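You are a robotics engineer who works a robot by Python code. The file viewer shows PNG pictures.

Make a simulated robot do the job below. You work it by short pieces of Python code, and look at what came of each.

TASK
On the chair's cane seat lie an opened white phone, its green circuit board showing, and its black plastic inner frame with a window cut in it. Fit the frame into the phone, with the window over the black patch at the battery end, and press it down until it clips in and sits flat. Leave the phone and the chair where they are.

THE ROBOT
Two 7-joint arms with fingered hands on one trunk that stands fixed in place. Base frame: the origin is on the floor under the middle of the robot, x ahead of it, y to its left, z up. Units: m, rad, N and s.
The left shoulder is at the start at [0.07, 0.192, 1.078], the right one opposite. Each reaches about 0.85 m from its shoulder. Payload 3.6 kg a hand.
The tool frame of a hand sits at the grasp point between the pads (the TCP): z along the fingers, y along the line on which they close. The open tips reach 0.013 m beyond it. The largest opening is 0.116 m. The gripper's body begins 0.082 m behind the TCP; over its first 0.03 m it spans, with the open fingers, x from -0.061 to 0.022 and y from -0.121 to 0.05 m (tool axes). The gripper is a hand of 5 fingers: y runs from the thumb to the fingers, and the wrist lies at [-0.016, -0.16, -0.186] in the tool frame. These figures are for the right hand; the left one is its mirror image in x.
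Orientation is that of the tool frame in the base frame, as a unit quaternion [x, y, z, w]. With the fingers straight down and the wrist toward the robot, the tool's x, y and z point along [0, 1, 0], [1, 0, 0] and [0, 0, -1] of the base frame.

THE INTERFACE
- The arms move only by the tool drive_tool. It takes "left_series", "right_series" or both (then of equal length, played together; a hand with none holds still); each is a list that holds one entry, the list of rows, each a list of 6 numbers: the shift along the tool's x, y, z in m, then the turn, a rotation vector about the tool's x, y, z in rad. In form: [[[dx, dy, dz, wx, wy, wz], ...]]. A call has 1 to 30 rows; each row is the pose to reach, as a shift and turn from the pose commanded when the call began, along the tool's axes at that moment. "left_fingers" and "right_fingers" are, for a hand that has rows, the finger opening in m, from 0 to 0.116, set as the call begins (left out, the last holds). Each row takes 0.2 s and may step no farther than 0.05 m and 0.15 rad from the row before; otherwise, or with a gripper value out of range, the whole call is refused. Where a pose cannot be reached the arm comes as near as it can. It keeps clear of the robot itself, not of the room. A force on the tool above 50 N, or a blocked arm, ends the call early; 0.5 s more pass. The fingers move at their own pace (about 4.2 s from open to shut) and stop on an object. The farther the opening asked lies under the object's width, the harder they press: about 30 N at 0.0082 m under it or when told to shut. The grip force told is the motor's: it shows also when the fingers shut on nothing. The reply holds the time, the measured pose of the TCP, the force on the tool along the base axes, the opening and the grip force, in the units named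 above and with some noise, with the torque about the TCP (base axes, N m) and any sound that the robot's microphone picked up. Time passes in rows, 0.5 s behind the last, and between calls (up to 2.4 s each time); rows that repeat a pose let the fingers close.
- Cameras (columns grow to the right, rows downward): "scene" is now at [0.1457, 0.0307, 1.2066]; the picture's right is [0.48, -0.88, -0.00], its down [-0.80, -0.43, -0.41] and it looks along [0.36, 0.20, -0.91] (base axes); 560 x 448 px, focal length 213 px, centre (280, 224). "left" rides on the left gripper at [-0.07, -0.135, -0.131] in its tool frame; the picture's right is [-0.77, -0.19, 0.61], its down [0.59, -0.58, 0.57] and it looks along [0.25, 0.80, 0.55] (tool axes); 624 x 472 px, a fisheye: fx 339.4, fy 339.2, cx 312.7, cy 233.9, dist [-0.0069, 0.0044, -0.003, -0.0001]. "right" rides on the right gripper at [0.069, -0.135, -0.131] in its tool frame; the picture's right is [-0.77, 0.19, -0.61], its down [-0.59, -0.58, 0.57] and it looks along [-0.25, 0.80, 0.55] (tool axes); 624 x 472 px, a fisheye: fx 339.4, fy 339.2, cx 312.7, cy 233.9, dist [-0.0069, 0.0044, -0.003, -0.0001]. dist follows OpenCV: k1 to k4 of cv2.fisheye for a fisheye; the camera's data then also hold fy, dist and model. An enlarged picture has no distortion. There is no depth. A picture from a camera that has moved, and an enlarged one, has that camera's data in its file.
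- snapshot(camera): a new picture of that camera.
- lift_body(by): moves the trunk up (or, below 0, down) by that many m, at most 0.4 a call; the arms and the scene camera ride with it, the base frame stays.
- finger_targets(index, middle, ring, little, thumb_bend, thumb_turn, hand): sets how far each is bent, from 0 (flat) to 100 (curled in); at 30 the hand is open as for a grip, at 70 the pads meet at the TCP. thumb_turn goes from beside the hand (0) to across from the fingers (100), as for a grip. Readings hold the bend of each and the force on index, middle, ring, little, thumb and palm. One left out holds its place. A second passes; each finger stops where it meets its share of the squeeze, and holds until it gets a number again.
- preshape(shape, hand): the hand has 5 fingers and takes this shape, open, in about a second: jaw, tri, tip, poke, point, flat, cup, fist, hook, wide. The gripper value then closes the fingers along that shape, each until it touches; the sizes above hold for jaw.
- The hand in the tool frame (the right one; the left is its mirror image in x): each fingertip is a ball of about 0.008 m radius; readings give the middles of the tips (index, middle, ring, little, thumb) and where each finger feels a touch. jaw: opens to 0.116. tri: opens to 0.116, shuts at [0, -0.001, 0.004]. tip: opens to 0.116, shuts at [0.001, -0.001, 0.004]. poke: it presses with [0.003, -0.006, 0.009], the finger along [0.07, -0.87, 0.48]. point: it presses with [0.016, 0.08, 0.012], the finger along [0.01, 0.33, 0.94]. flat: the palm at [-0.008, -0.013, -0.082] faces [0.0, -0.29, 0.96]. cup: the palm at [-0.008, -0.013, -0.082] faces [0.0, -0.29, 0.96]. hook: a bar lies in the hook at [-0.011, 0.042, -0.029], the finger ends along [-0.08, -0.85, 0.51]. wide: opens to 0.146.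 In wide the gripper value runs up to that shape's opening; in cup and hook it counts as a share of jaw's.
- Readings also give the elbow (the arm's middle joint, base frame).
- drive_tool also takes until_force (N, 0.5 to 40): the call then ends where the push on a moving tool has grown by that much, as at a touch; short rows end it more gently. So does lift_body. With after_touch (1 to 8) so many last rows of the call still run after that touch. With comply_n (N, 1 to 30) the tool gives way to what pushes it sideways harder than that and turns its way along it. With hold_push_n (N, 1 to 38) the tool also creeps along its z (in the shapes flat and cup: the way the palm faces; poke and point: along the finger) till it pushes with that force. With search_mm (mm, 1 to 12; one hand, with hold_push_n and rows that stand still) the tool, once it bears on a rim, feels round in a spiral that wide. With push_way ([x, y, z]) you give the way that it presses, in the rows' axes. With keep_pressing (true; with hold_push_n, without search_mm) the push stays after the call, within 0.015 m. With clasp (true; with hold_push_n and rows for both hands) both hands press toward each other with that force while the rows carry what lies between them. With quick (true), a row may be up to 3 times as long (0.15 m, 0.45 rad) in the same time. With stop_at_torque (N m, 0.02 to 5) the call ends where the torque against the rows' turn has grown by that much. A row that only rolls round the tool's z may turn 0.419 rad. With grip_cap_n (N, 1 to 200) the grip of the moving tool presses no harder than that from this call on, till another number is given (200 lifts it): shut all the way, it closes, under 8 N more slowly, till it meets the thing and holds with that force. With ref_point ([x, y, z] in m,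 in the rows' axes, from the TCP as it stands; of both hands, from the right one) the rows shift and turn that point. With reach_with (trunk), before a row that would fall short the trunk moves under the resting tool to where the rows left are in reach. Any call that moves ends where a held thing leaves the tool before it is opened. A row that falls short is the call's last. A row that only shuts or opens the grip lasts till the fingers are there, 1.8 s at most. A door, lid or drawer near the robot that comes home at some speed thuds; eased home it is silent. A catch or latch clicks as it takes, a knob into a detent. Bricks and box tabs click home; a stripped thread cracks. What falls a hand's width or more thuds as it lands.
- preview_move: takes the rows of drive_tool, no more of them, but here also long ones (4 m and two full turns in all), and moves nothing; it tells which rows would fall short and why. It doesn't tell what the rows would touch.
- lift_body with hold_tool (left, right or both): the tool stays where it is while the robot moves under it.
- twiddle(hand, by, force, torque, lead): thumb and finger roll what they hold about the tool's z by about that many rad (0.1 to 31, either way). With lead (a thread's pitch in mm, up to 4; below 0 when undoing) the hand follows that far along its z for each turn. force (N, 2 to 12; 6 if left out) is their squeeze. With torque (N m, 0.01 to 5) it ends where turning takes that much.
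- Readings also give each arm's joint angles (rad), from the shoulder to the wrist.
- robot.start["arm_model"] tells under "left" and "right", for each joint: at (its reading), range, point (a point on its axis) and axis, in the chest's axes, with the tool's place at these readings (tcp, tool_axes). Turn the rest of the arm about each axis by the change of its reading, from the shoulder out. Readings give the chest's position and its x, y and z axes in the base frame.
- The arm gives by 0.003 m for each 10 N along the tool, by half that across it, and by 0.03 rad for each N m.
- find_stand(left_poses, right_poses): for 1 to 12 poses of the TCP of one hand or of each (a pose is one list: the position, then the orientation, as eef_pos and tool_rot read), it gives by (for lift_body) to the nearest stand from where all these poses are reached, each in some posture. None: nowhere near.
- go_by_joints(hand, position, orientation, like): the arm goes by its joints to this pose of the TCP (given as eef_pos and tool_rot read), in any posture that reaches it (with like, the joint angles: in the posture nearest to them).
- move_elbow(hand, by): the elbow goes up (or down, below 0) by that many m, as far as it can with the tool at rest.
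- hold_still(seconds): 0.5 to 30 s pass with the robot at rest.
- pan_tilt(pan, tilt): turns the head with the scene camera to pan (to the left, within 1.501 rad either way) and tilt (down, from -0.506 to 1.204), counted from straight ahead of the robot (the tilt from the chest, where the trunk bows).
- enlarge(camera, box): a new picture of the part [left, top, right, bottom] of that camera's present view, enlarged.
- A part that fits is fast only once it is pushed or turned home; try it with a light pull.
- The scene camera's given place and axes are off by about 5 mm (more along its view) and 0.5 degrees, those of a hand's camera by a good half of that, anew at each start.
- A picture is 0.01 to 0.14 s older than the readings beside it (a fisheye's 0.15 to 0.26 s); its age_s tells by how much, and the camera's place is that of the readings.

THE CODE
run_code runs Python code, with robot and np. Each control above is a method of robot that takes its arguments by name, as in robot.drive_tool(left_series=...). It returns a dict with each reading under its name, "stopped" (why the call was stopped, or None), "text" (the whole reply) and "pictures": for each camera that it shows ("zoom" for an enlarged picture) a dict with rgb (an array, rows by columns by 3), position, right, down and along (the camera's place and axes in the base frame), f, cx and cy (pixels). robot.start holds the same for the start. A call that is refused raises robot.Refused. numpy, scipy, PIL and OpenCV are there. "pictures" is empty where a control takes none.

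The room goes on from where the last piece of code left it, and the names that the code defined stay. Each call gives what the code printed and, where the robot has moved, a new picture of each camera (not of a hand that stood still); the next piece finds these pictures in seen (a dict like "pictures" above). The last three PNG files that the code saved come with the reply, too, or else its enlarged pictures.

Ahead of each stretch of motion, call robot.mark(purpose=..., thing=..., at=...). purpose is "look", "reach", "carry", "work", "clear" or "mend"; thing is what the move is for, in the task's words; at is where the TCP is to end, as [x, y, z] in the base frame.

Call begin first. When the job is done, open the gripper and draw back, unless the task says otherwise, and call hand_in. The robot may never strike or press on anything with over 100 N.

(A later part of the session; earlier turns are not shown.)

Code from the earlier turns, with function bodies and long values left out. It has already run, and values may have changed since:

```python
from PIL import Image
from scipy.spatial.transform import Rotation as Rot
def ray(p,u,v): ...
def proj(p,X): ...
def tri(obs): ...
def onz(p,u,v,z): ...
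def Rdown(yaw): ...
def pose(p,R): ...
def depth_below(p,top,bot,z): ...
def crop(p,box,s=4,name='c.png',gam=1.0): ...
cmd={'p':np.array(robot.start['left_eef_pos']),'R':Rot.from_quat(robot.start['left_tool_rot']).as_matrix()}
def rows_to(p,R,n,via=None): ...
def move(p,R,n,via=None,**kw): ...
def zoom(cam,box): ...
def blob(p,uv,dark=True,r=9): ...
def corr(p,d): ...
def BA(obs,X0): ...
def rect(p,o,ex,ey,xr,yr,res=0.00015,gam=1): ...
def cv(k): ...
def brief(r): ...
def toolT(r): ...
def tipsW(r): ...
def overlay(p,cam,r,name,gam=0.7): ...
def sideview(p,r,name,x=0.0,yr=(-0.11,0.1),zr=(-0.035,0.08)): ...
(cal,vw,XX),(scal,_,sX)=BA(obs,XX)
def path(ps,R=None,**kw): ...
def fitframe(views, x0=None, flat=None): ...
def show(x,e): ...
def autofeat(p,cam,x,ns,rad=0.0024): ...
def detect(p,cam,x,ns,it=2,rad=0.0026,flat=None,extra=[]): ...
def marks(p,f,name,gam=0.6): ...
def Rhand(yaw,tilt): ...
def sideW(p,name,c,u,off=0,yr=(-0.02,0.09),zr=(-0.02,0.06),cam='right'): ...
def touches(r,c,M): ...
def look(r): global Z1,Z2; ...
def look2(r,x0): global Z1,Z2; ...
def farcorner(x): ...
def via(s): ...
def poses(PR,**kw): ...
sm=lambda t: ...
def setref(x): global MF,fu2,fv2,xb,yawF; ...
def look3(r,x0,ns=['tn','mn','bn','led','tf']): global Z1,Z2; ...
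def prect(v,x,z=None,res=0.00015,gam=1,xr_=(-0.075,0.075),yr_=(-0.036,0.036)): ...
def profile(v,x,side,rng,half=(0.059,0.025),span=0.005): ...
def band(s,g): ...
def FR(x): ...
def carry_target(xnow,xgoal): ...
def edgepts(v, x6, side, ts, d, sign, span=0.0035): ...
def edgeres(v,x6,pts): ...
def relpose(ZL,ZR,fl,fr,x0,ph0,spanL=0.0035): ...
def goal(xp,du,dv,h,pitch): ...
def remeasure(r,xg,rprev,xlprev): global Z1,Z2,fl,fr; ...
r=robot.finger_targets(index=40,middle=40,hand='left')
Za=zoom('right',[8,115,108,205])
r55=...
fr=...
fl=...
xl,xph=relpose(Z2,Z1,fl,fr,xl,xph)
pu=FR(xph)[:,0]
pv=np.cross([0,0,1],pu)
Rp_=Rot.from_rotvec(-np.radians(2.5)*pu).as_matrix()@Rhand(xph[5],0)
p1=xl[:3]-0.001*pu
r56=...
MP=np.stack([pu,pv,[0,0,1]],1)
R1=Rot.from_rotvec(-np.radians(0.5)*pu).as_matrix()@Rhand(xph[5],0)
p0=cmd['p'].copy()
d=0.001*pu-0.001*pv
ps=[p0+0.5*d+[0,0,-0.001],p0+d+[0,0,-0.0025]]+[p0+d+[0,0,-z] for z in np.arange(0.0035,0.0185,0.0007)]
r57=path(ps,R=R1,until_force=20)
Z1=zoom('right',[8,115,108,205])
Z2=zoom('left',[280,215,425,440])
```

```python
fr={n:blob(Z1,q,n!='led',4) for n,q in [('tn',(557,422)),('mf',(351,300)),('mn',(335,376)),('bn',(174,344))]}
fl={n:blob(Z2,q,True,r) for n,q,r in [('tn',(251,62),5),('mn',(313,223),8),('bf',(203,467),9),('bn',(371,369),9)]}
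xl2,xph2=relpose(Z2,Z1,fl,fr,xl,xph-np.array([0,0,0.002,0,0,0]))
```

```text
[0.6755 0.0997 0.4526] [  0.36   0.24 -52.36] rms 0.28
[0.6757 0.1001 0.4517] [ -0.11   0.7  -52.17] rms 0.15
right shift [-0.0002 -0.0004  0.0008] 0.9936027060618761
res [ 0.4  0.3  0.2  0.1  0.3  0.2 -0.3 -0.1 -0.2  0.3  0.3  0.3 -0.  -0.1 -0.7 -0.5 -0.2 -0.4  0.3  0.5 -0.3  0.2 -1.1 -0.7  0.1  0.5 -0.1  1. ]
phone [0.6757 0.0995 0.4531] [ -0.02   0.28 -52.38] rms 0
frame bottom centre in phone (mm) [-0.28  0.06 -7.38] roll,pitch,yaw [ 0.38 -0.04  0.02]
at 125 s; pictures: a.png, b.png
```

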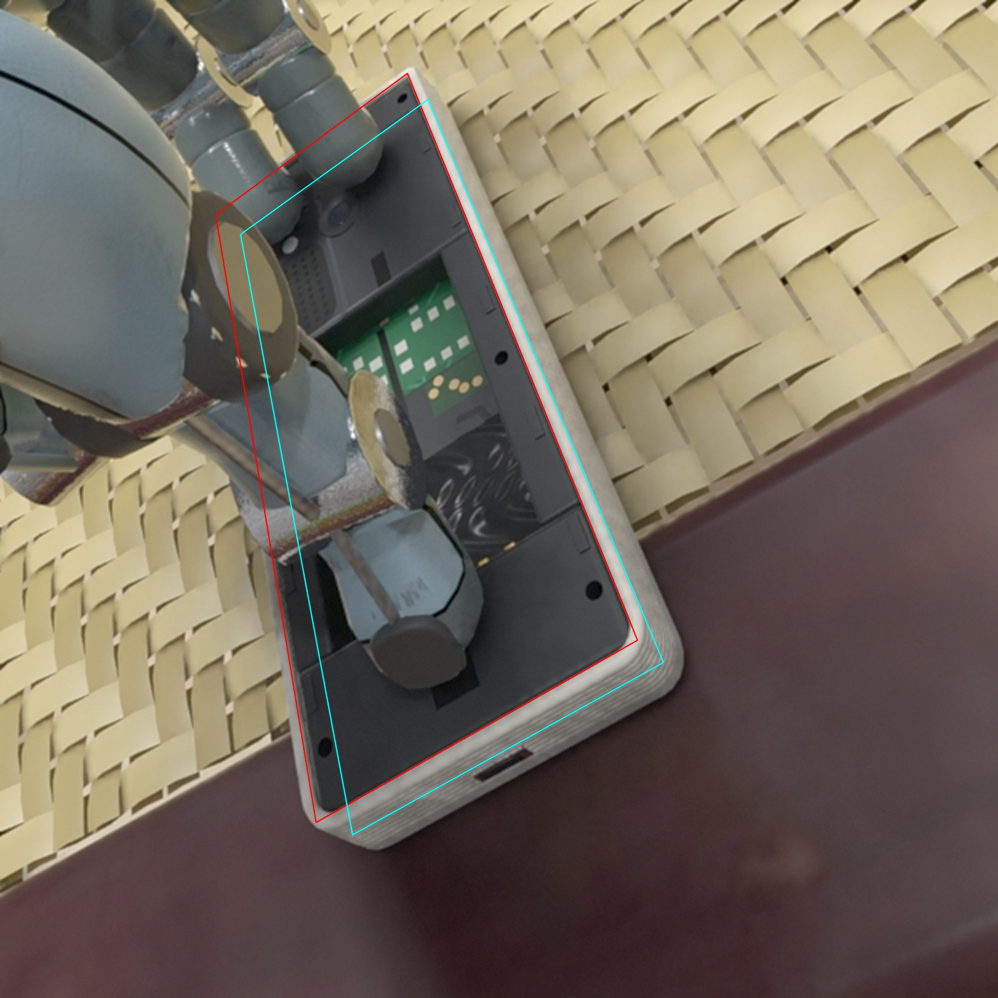

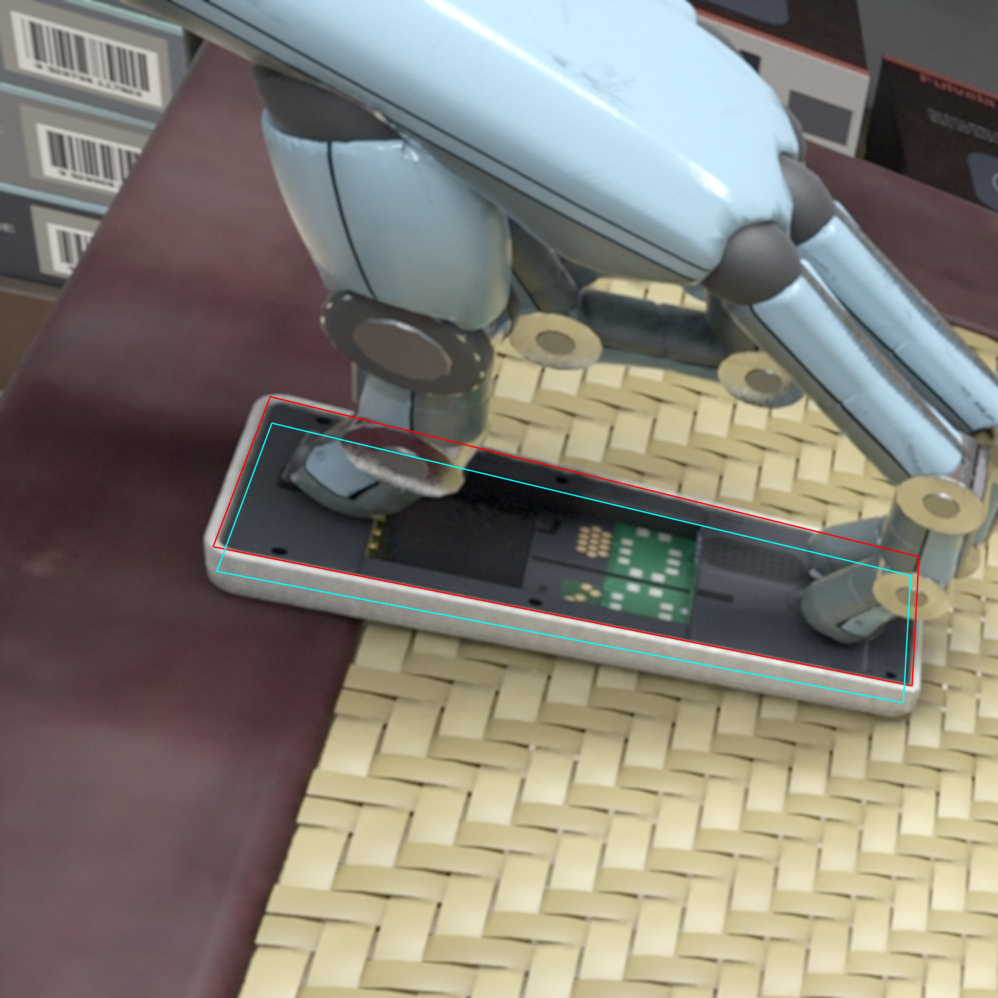

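```python
p0=cmd['p'].copy()
ps=[p0+np.array([0,0,-z])-0.25*z*pu for z in np.arange(0.001,0.0085,0.001)]
r58=path(ps,until_force=10);brief(r58)
Z1=zoom('right',[8,115,108,205]);Z2=zoom('left',[280,215,425,440])
xa,e,fl=detect(Z2,'left',xl2,['tn','mn','bf','bn'],it=3,rad=0.0019)
xa,e,fr=detect(Z1,'right',xl2-np.array([-0.0002,-0.0004,0.0008,0,0,0]),['tn','mf','mn','bn'],it=3,rad=0.0013)
xl3,xph3=relpose(Z2,Z1,fl,fr,xl2,xph2)
```

```text
time_s: 127.3
left_eef_pos: [0.6794, 0.1006, 0.4638]
left_tool_rot: [0.945, 0.326, 0.0, 0.004]
left_force: [-0.5, 1.2, 3.9]
left_wrist_torque: [0.03, 0.01, -0.02]
left_width: 0.0656
left_gripper_force: 2.5
left_shape: tri
left_bend: [47.0, 48.0, 98.0, 99.0, 47.0, 99.0]
left_finger forces: [0.1, 1.7, 0.0, 0.0, 2.1, 0.0]
left_fingertips: [[-0.0082, 0.0411, 0.0036], [0.0102, 0.0402, 0.005], [0.0255, -0.0264, -0.0572], [0.0367, -0.028, -0.0651], [0.0, -0.0423, 0.005]]
left_touch: [-, [0.0134, 0.0393, 0.0132], -, -, [0.0, -0.0417, 0.012]]
left_joint angles: [0.899, 0.696, -0.602, 1.223, 1.405, -0.679, -0.763]
left_elbow: [0.3268, 0.3392, 0.7185]
left joints allow a turn about the tool's z of: [0.524, 0.0]
chest position: [0.115, 0.0015, 0.935]
stopped in row 8 (left hand): the force on the tool changed by as much as was asked; the commanded pose now lies on the row's line, as far along as the tool got
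[0.6781 0.1009 0.4526] [  0.24   0.1  -52.28] rms 0.26
[0.6779 0.1003 0.4519] [ -0.13   0.4  -52.3 ] rms 0.12
right shift [0.0001 0.0006 0.0007] 0.9845453465243813
res [ 0.4  0.6  0.5  0.4  0.3 -0.1 -0.2 -0.3 -0.4  0.4  0.2  0.4  0.2  0.  -1.2 -0.4 -0.6 -0.4  0.2  0.4  0.   0.2 -0.7 -0.5 -0.1  0.  -0.4  0.9]
phone [0.6783 0.1007 0.4532] [ -0.06   0.27 -52.28] rms 0
frame bottom centre in phone (mm) [-0.28  0.03 -7.33] roll,pitch,yaw [ 0.3  -0.17  0.  ]
at 127 s; pictures: scene, a.png, b.png
```

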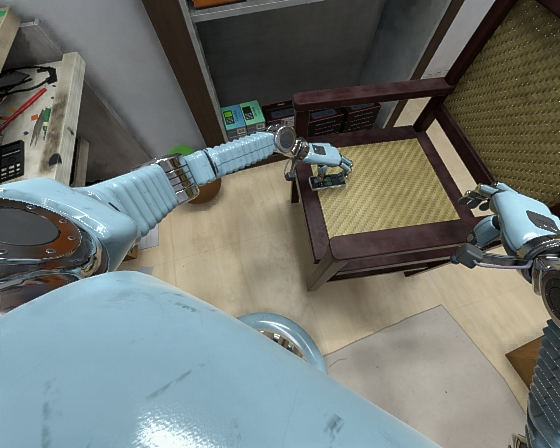

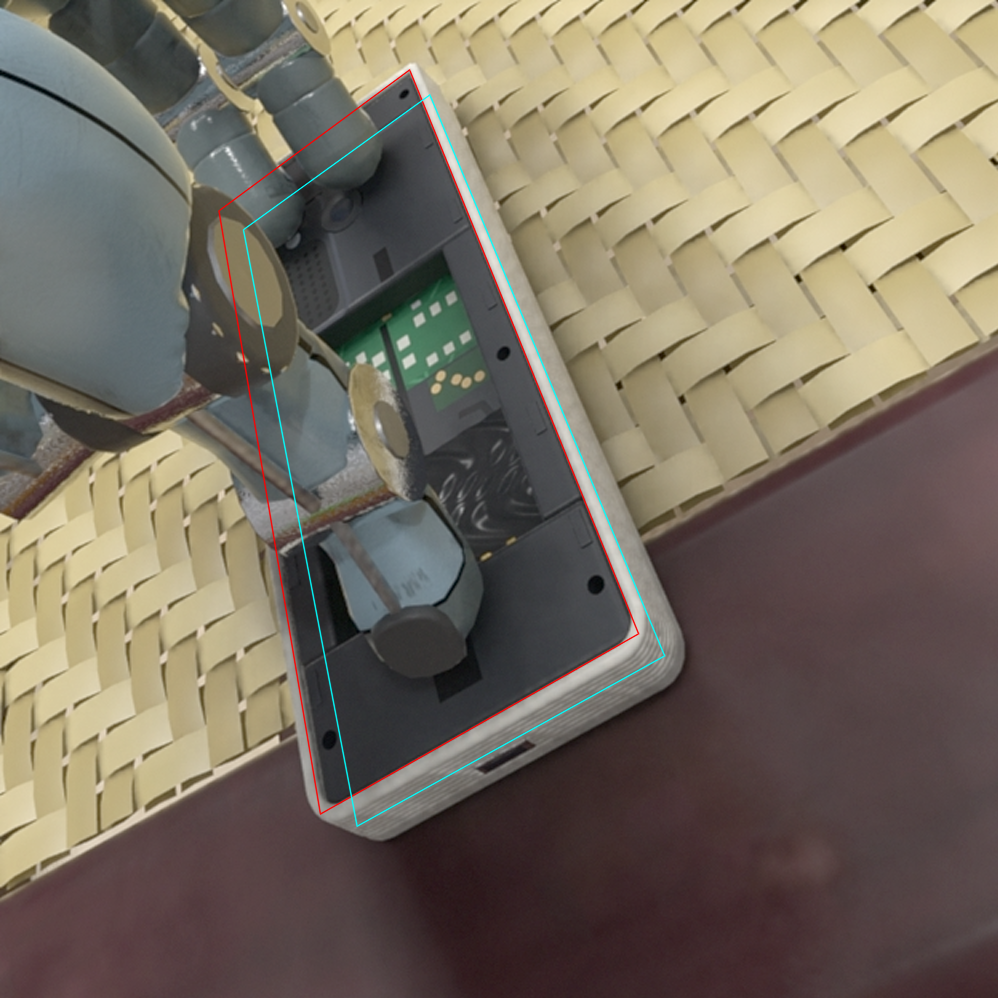

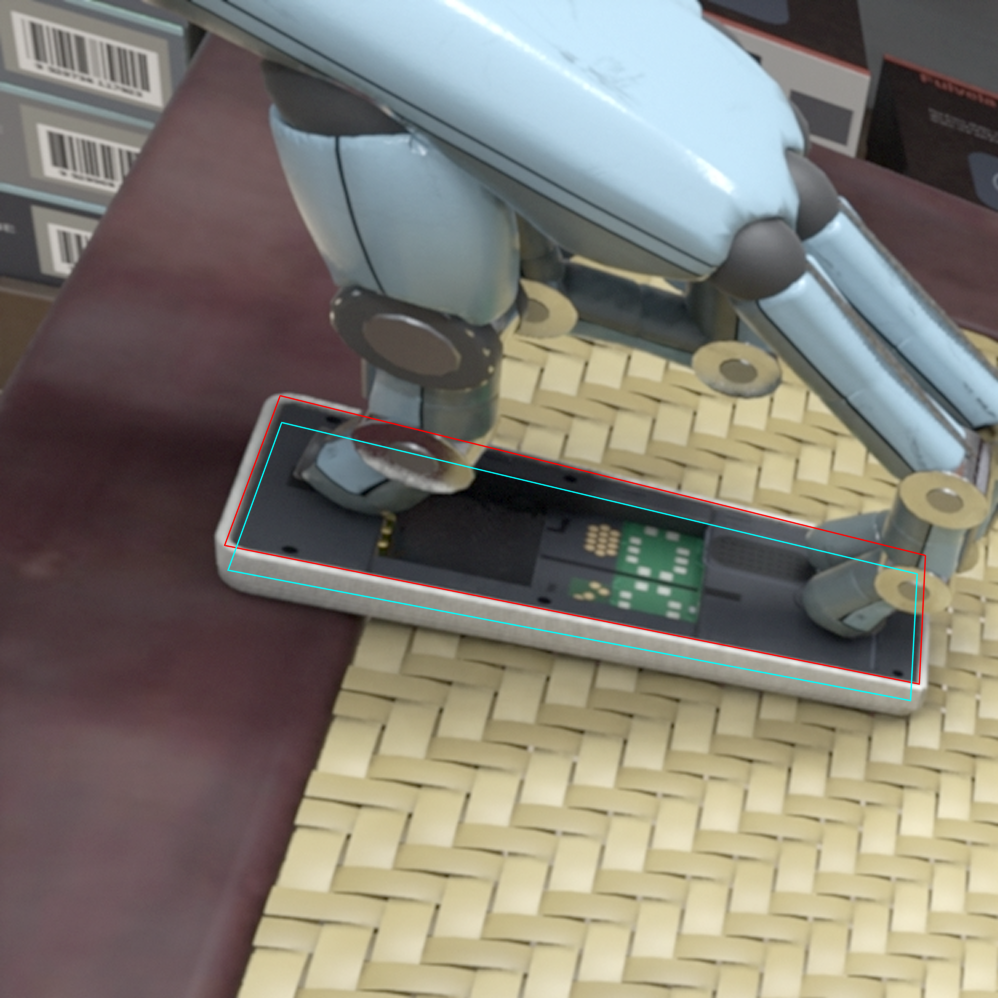

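```python
robot.mark(purpose='clear',thing='black plastic inner frame',at=[0.61,0.18,0.57])
r=move(cmd['p']+[0,0,0.02],cmd['R'],4)
print(r['stopped'],r['left_eef_pos'],r['left_finger forces'])
if r['left_eef_pos'][2]<0.472:
    r=move(np.r_[cmd['p'][:2],0.484],cmd['R'],4);print(r['stopped'],r['left_eef_pos'])
Z1=zoom('right',[8,115,108,205]);Z2=zoom('left',[285,230,440,460]);U1=(Z1,Z2)
p0=cmd['p'].copy();p1=np.array([0.61,0.18,0.57])
def via(s):
    q=p0+(p1-p0)*s**1.5;q[2]=p0[2]+(p1[2]-p0[2])*s;return q
r59=move(p1,cmd['R'],9,via=via,left_fingers=0.116);brief(r59)
xa,e,fl=detect(Z2,'left',xl3,['tn','mn','bf','bn'],it=3,rad=0.0022)
xa,e,fr=detect(Z1,'right',xl3-np.array([0.0001,0.0006,0.0007,0,0,0]),['tn','mf','mn','bn'],it=3,rad=0.0013)
xl4,xph4=relpose(Z2,Z1,fl,fr,xl3,xph3)
Zf=zoom('scene',[300,160,356,205]);Image.fromarray(Zf['rgb']).save('c.png')
```

```text
None [0.6762, 0.0976, 0.4831] [0.0, 0.1, 0.1, 0.0, 0.0, 0.0]
time_s: 130.7
left_eef_pos: [0.6085, 0.1783, 0.5693]
left_tool_rot: [0.946, 0.323, -0.003, 0.001]
left_force: [0.0, 0.1, -0.1]
left_wrist_torque: [0.03, -0.01, -0.02]
left_width: 0.1162
left_gripper_force: 0.1
left_shape: tri
left_bend: [30.0, 30.0, 95.0, 96.0, 30.0, 98.0]
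left_finger forces: [0.0, 0.1, 0.1, 0.0, 0.0, 0.0]
left_fingertips: [[-0.0086, 0.0657, 0.0045], [0.0101, 0.0662, 0.0053], [0.0257, -0.0271, -0.0521], [0.0367, -0.0293, -0.0596], [-0.0002, -0.0657, 0.0041]]
left_joint angles: [0.672, 1.079, -0.422, 1.738, 1.475, -0.78, -0.543]
left_elbow: [0.2589, 0.4422, 0.7765]
left joints allow a turn about the tool's z of: [1.222, -3.142]
chest position: [0.1151, 0.0016, 0.9351]
[0.6817 0.0985 0.4504] [  5.13   1.04 -49.43] rms 2.89
[0.6759 0.0987 0.4517] [ -0.29   0.5  -52.74] rms 0.12
right shift [ 0.0051 -0.0014 -0.0015] 12.400592935965296
res [ -4.   -3.2  -2.4  -1.5  -1.3  -0.4   0.1   0.7   1.5 -11.5  -8.2  -5.2  -1.6   1.9  12.1   9.1   7.8   6.5   2.    0.2  -1.1  -2.9  13.   -0.
   6.4   9.2  38.9   8.8]
phone [0.6766 0.0994 0.4567] [  6.69   2.52 -51.79] rms 0
frame bottom centre in phone (mm) [  4.31   2.6  -13.32] roll,pitch,yaw [-1.66 -1.19  2.52]
at 131 s; pictures: scene, left, a.png, b.png, c.png
```

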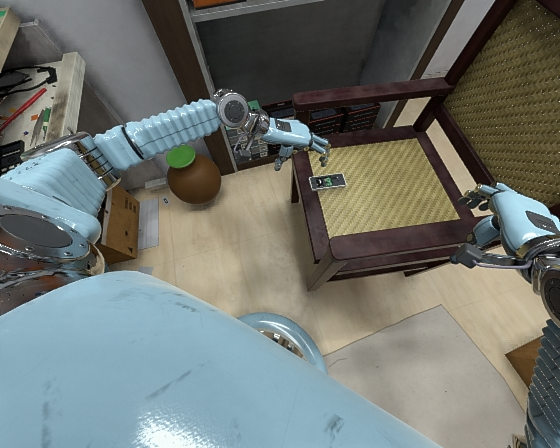

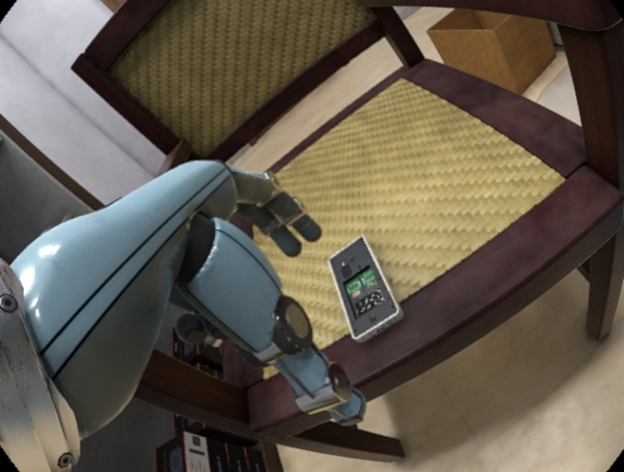

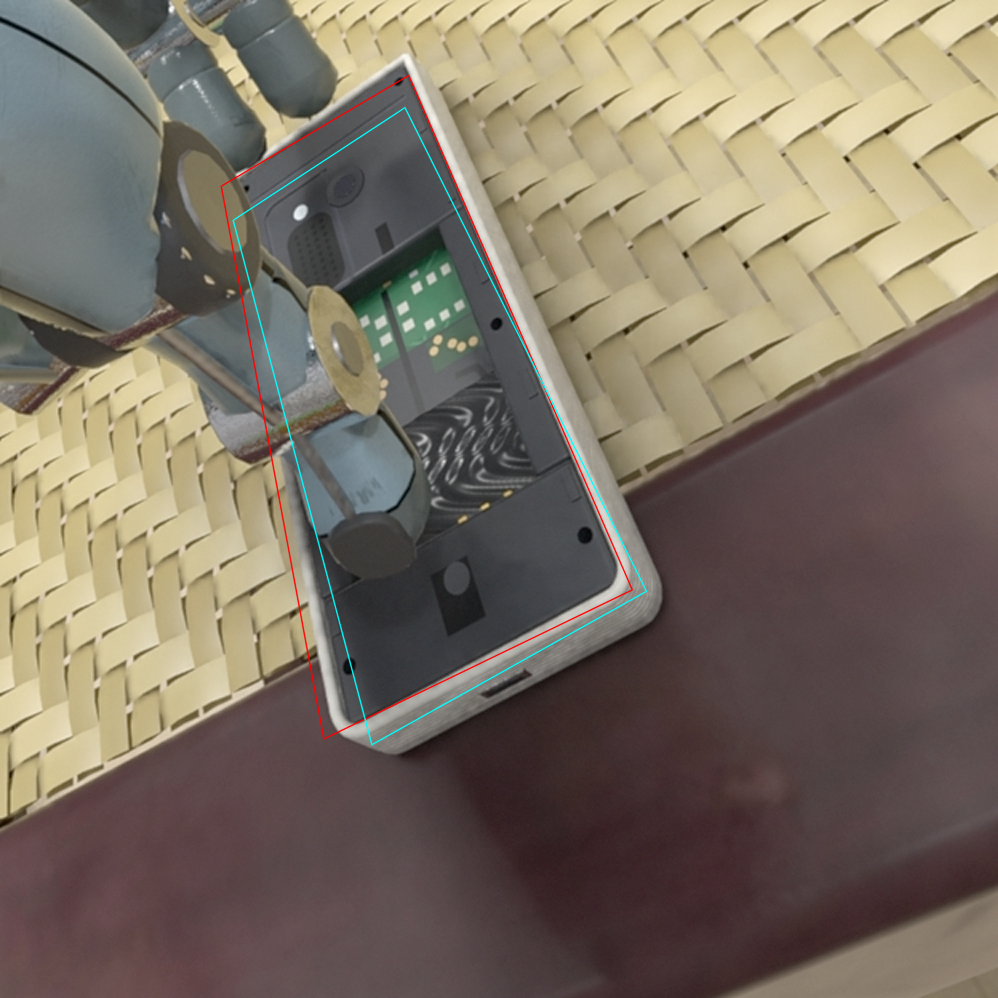

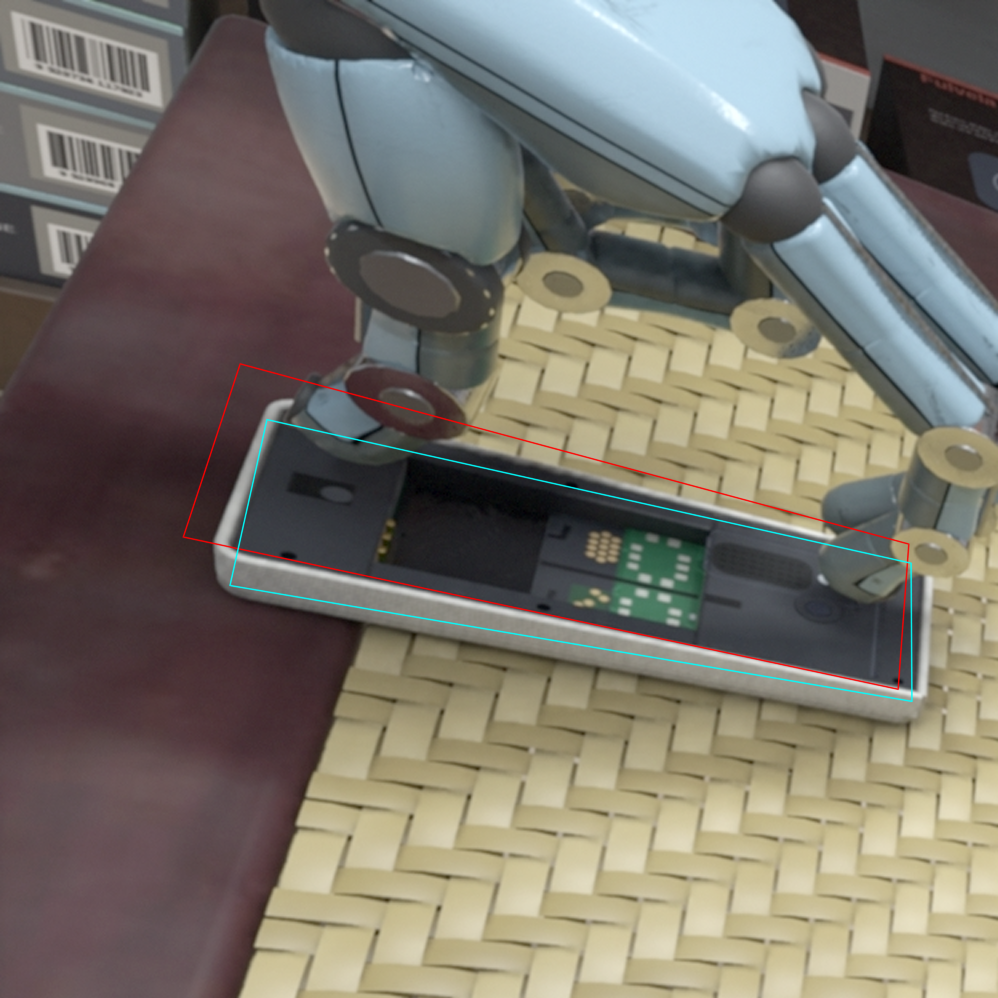

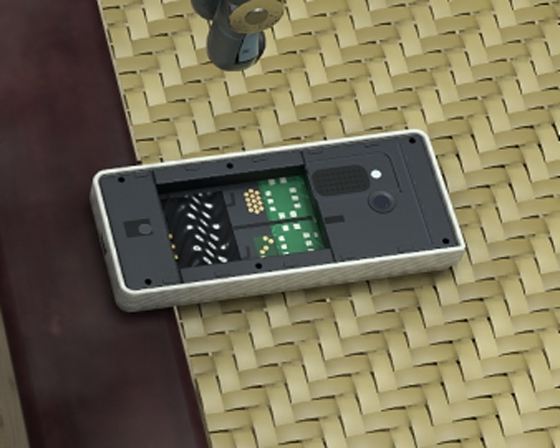

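```python
Z1,Z2=U1
fl={n:blob(Z2,(q[0]/1.6,q[1]/1.6),n!='led',r) for n,q,r in [('tn',(398,81),5),('mn',(496,324),7),('bf',(349,666),7),('bn',(585,535),8),('led',(300,212),10)]}
x0,e=fitframe([(corr(Z2,cal['left']),fl)],xl3)
p0=x0.copy();p0[2]+=0.0006;p0[3]=0
xl4,xph4=relpose(Z2,Z1,fl,fr,x0,p0)
Zf=zoom('left',[315,228,420,350]);marks(Zf,{},'c.png',0.7)
```

```text
[0.6784 0.0975 0.4532] [  0.15   0.18 -52.76] rms 0.27
[0.6759 0.0987 0.4517] [ -0.29   0.5  -52.74] rms 0.12
right shift [ 0.0024 -0.0013  0.0014] 1.0375047457940174
res [ 0.6  0.4  0.5  0.2  0.3  0.1 -0.1 -0.4 -0.3  0.4  0.4  0.2  0.3  0.  -0.8 -0.6 -0.3 -0.6  0.2 -0.2  0.4  0.4 -1.  -0.5 -0.1  0.1 -0.4  1. ]
phone [0.6786 0.0972 0.4538] [ -0.07   0.3  -52.85] rms 0
frame bottom centre in phone (mm) [-0.34  0.04 -7.37] roll,pitch,yaw [ 0.22 -0.11  0.08]
at 131 s; pictures: a.png, b.png, c.png
```

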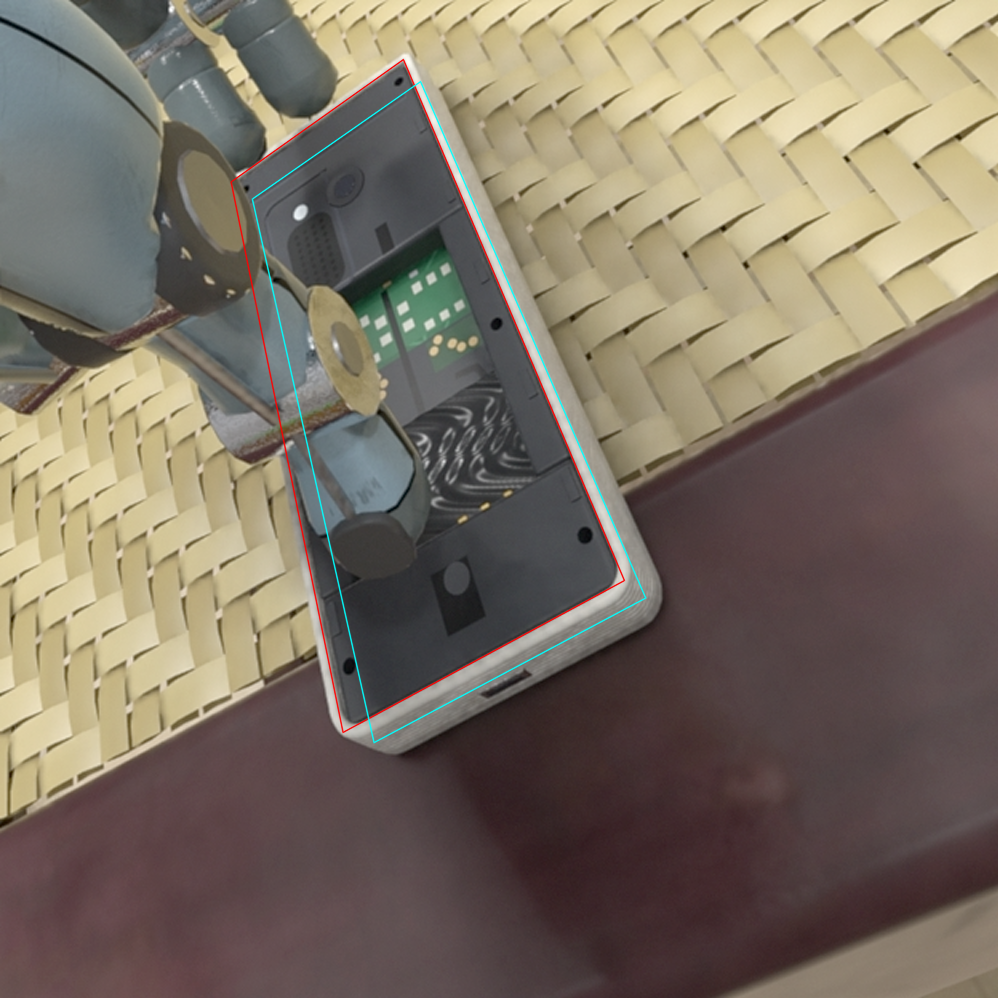

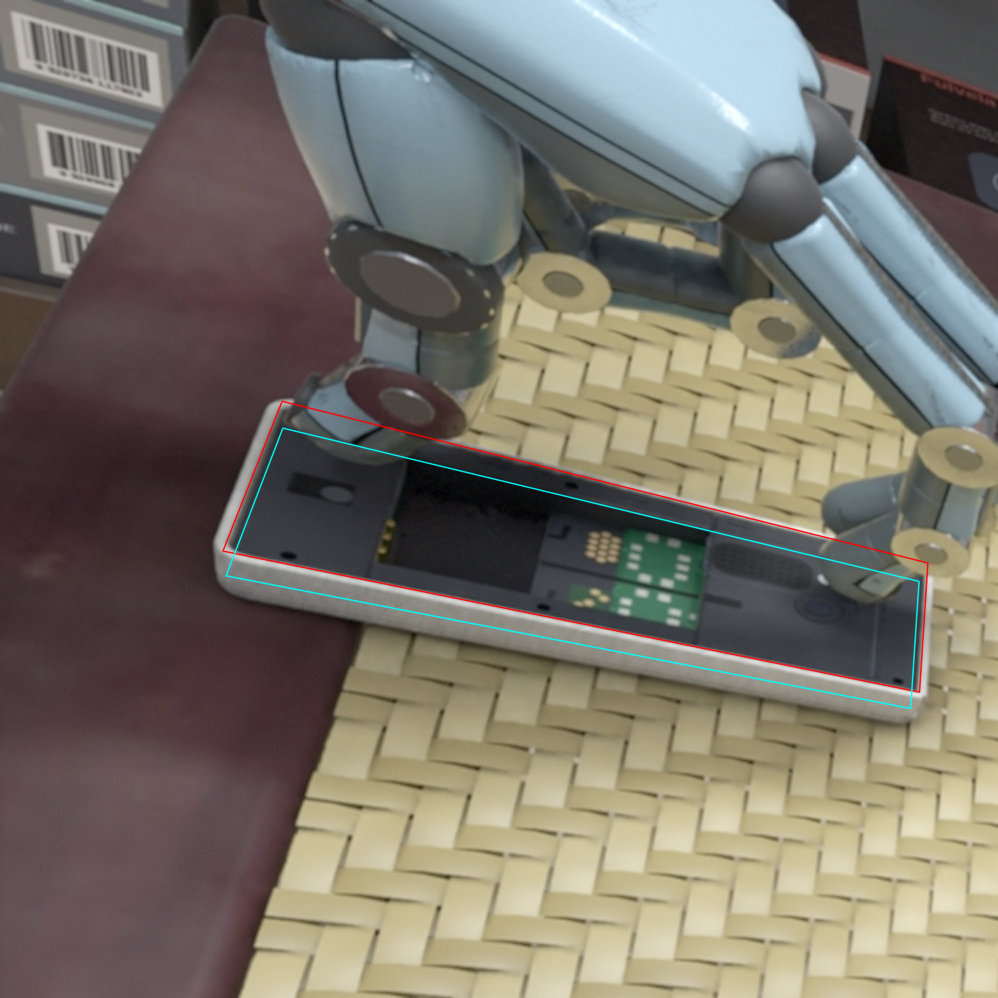

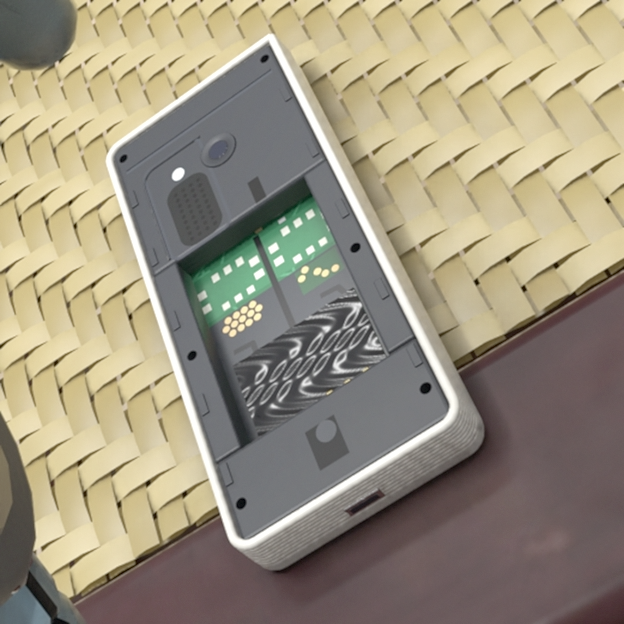

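Request:
hand_in()

```text
Handed in.
```

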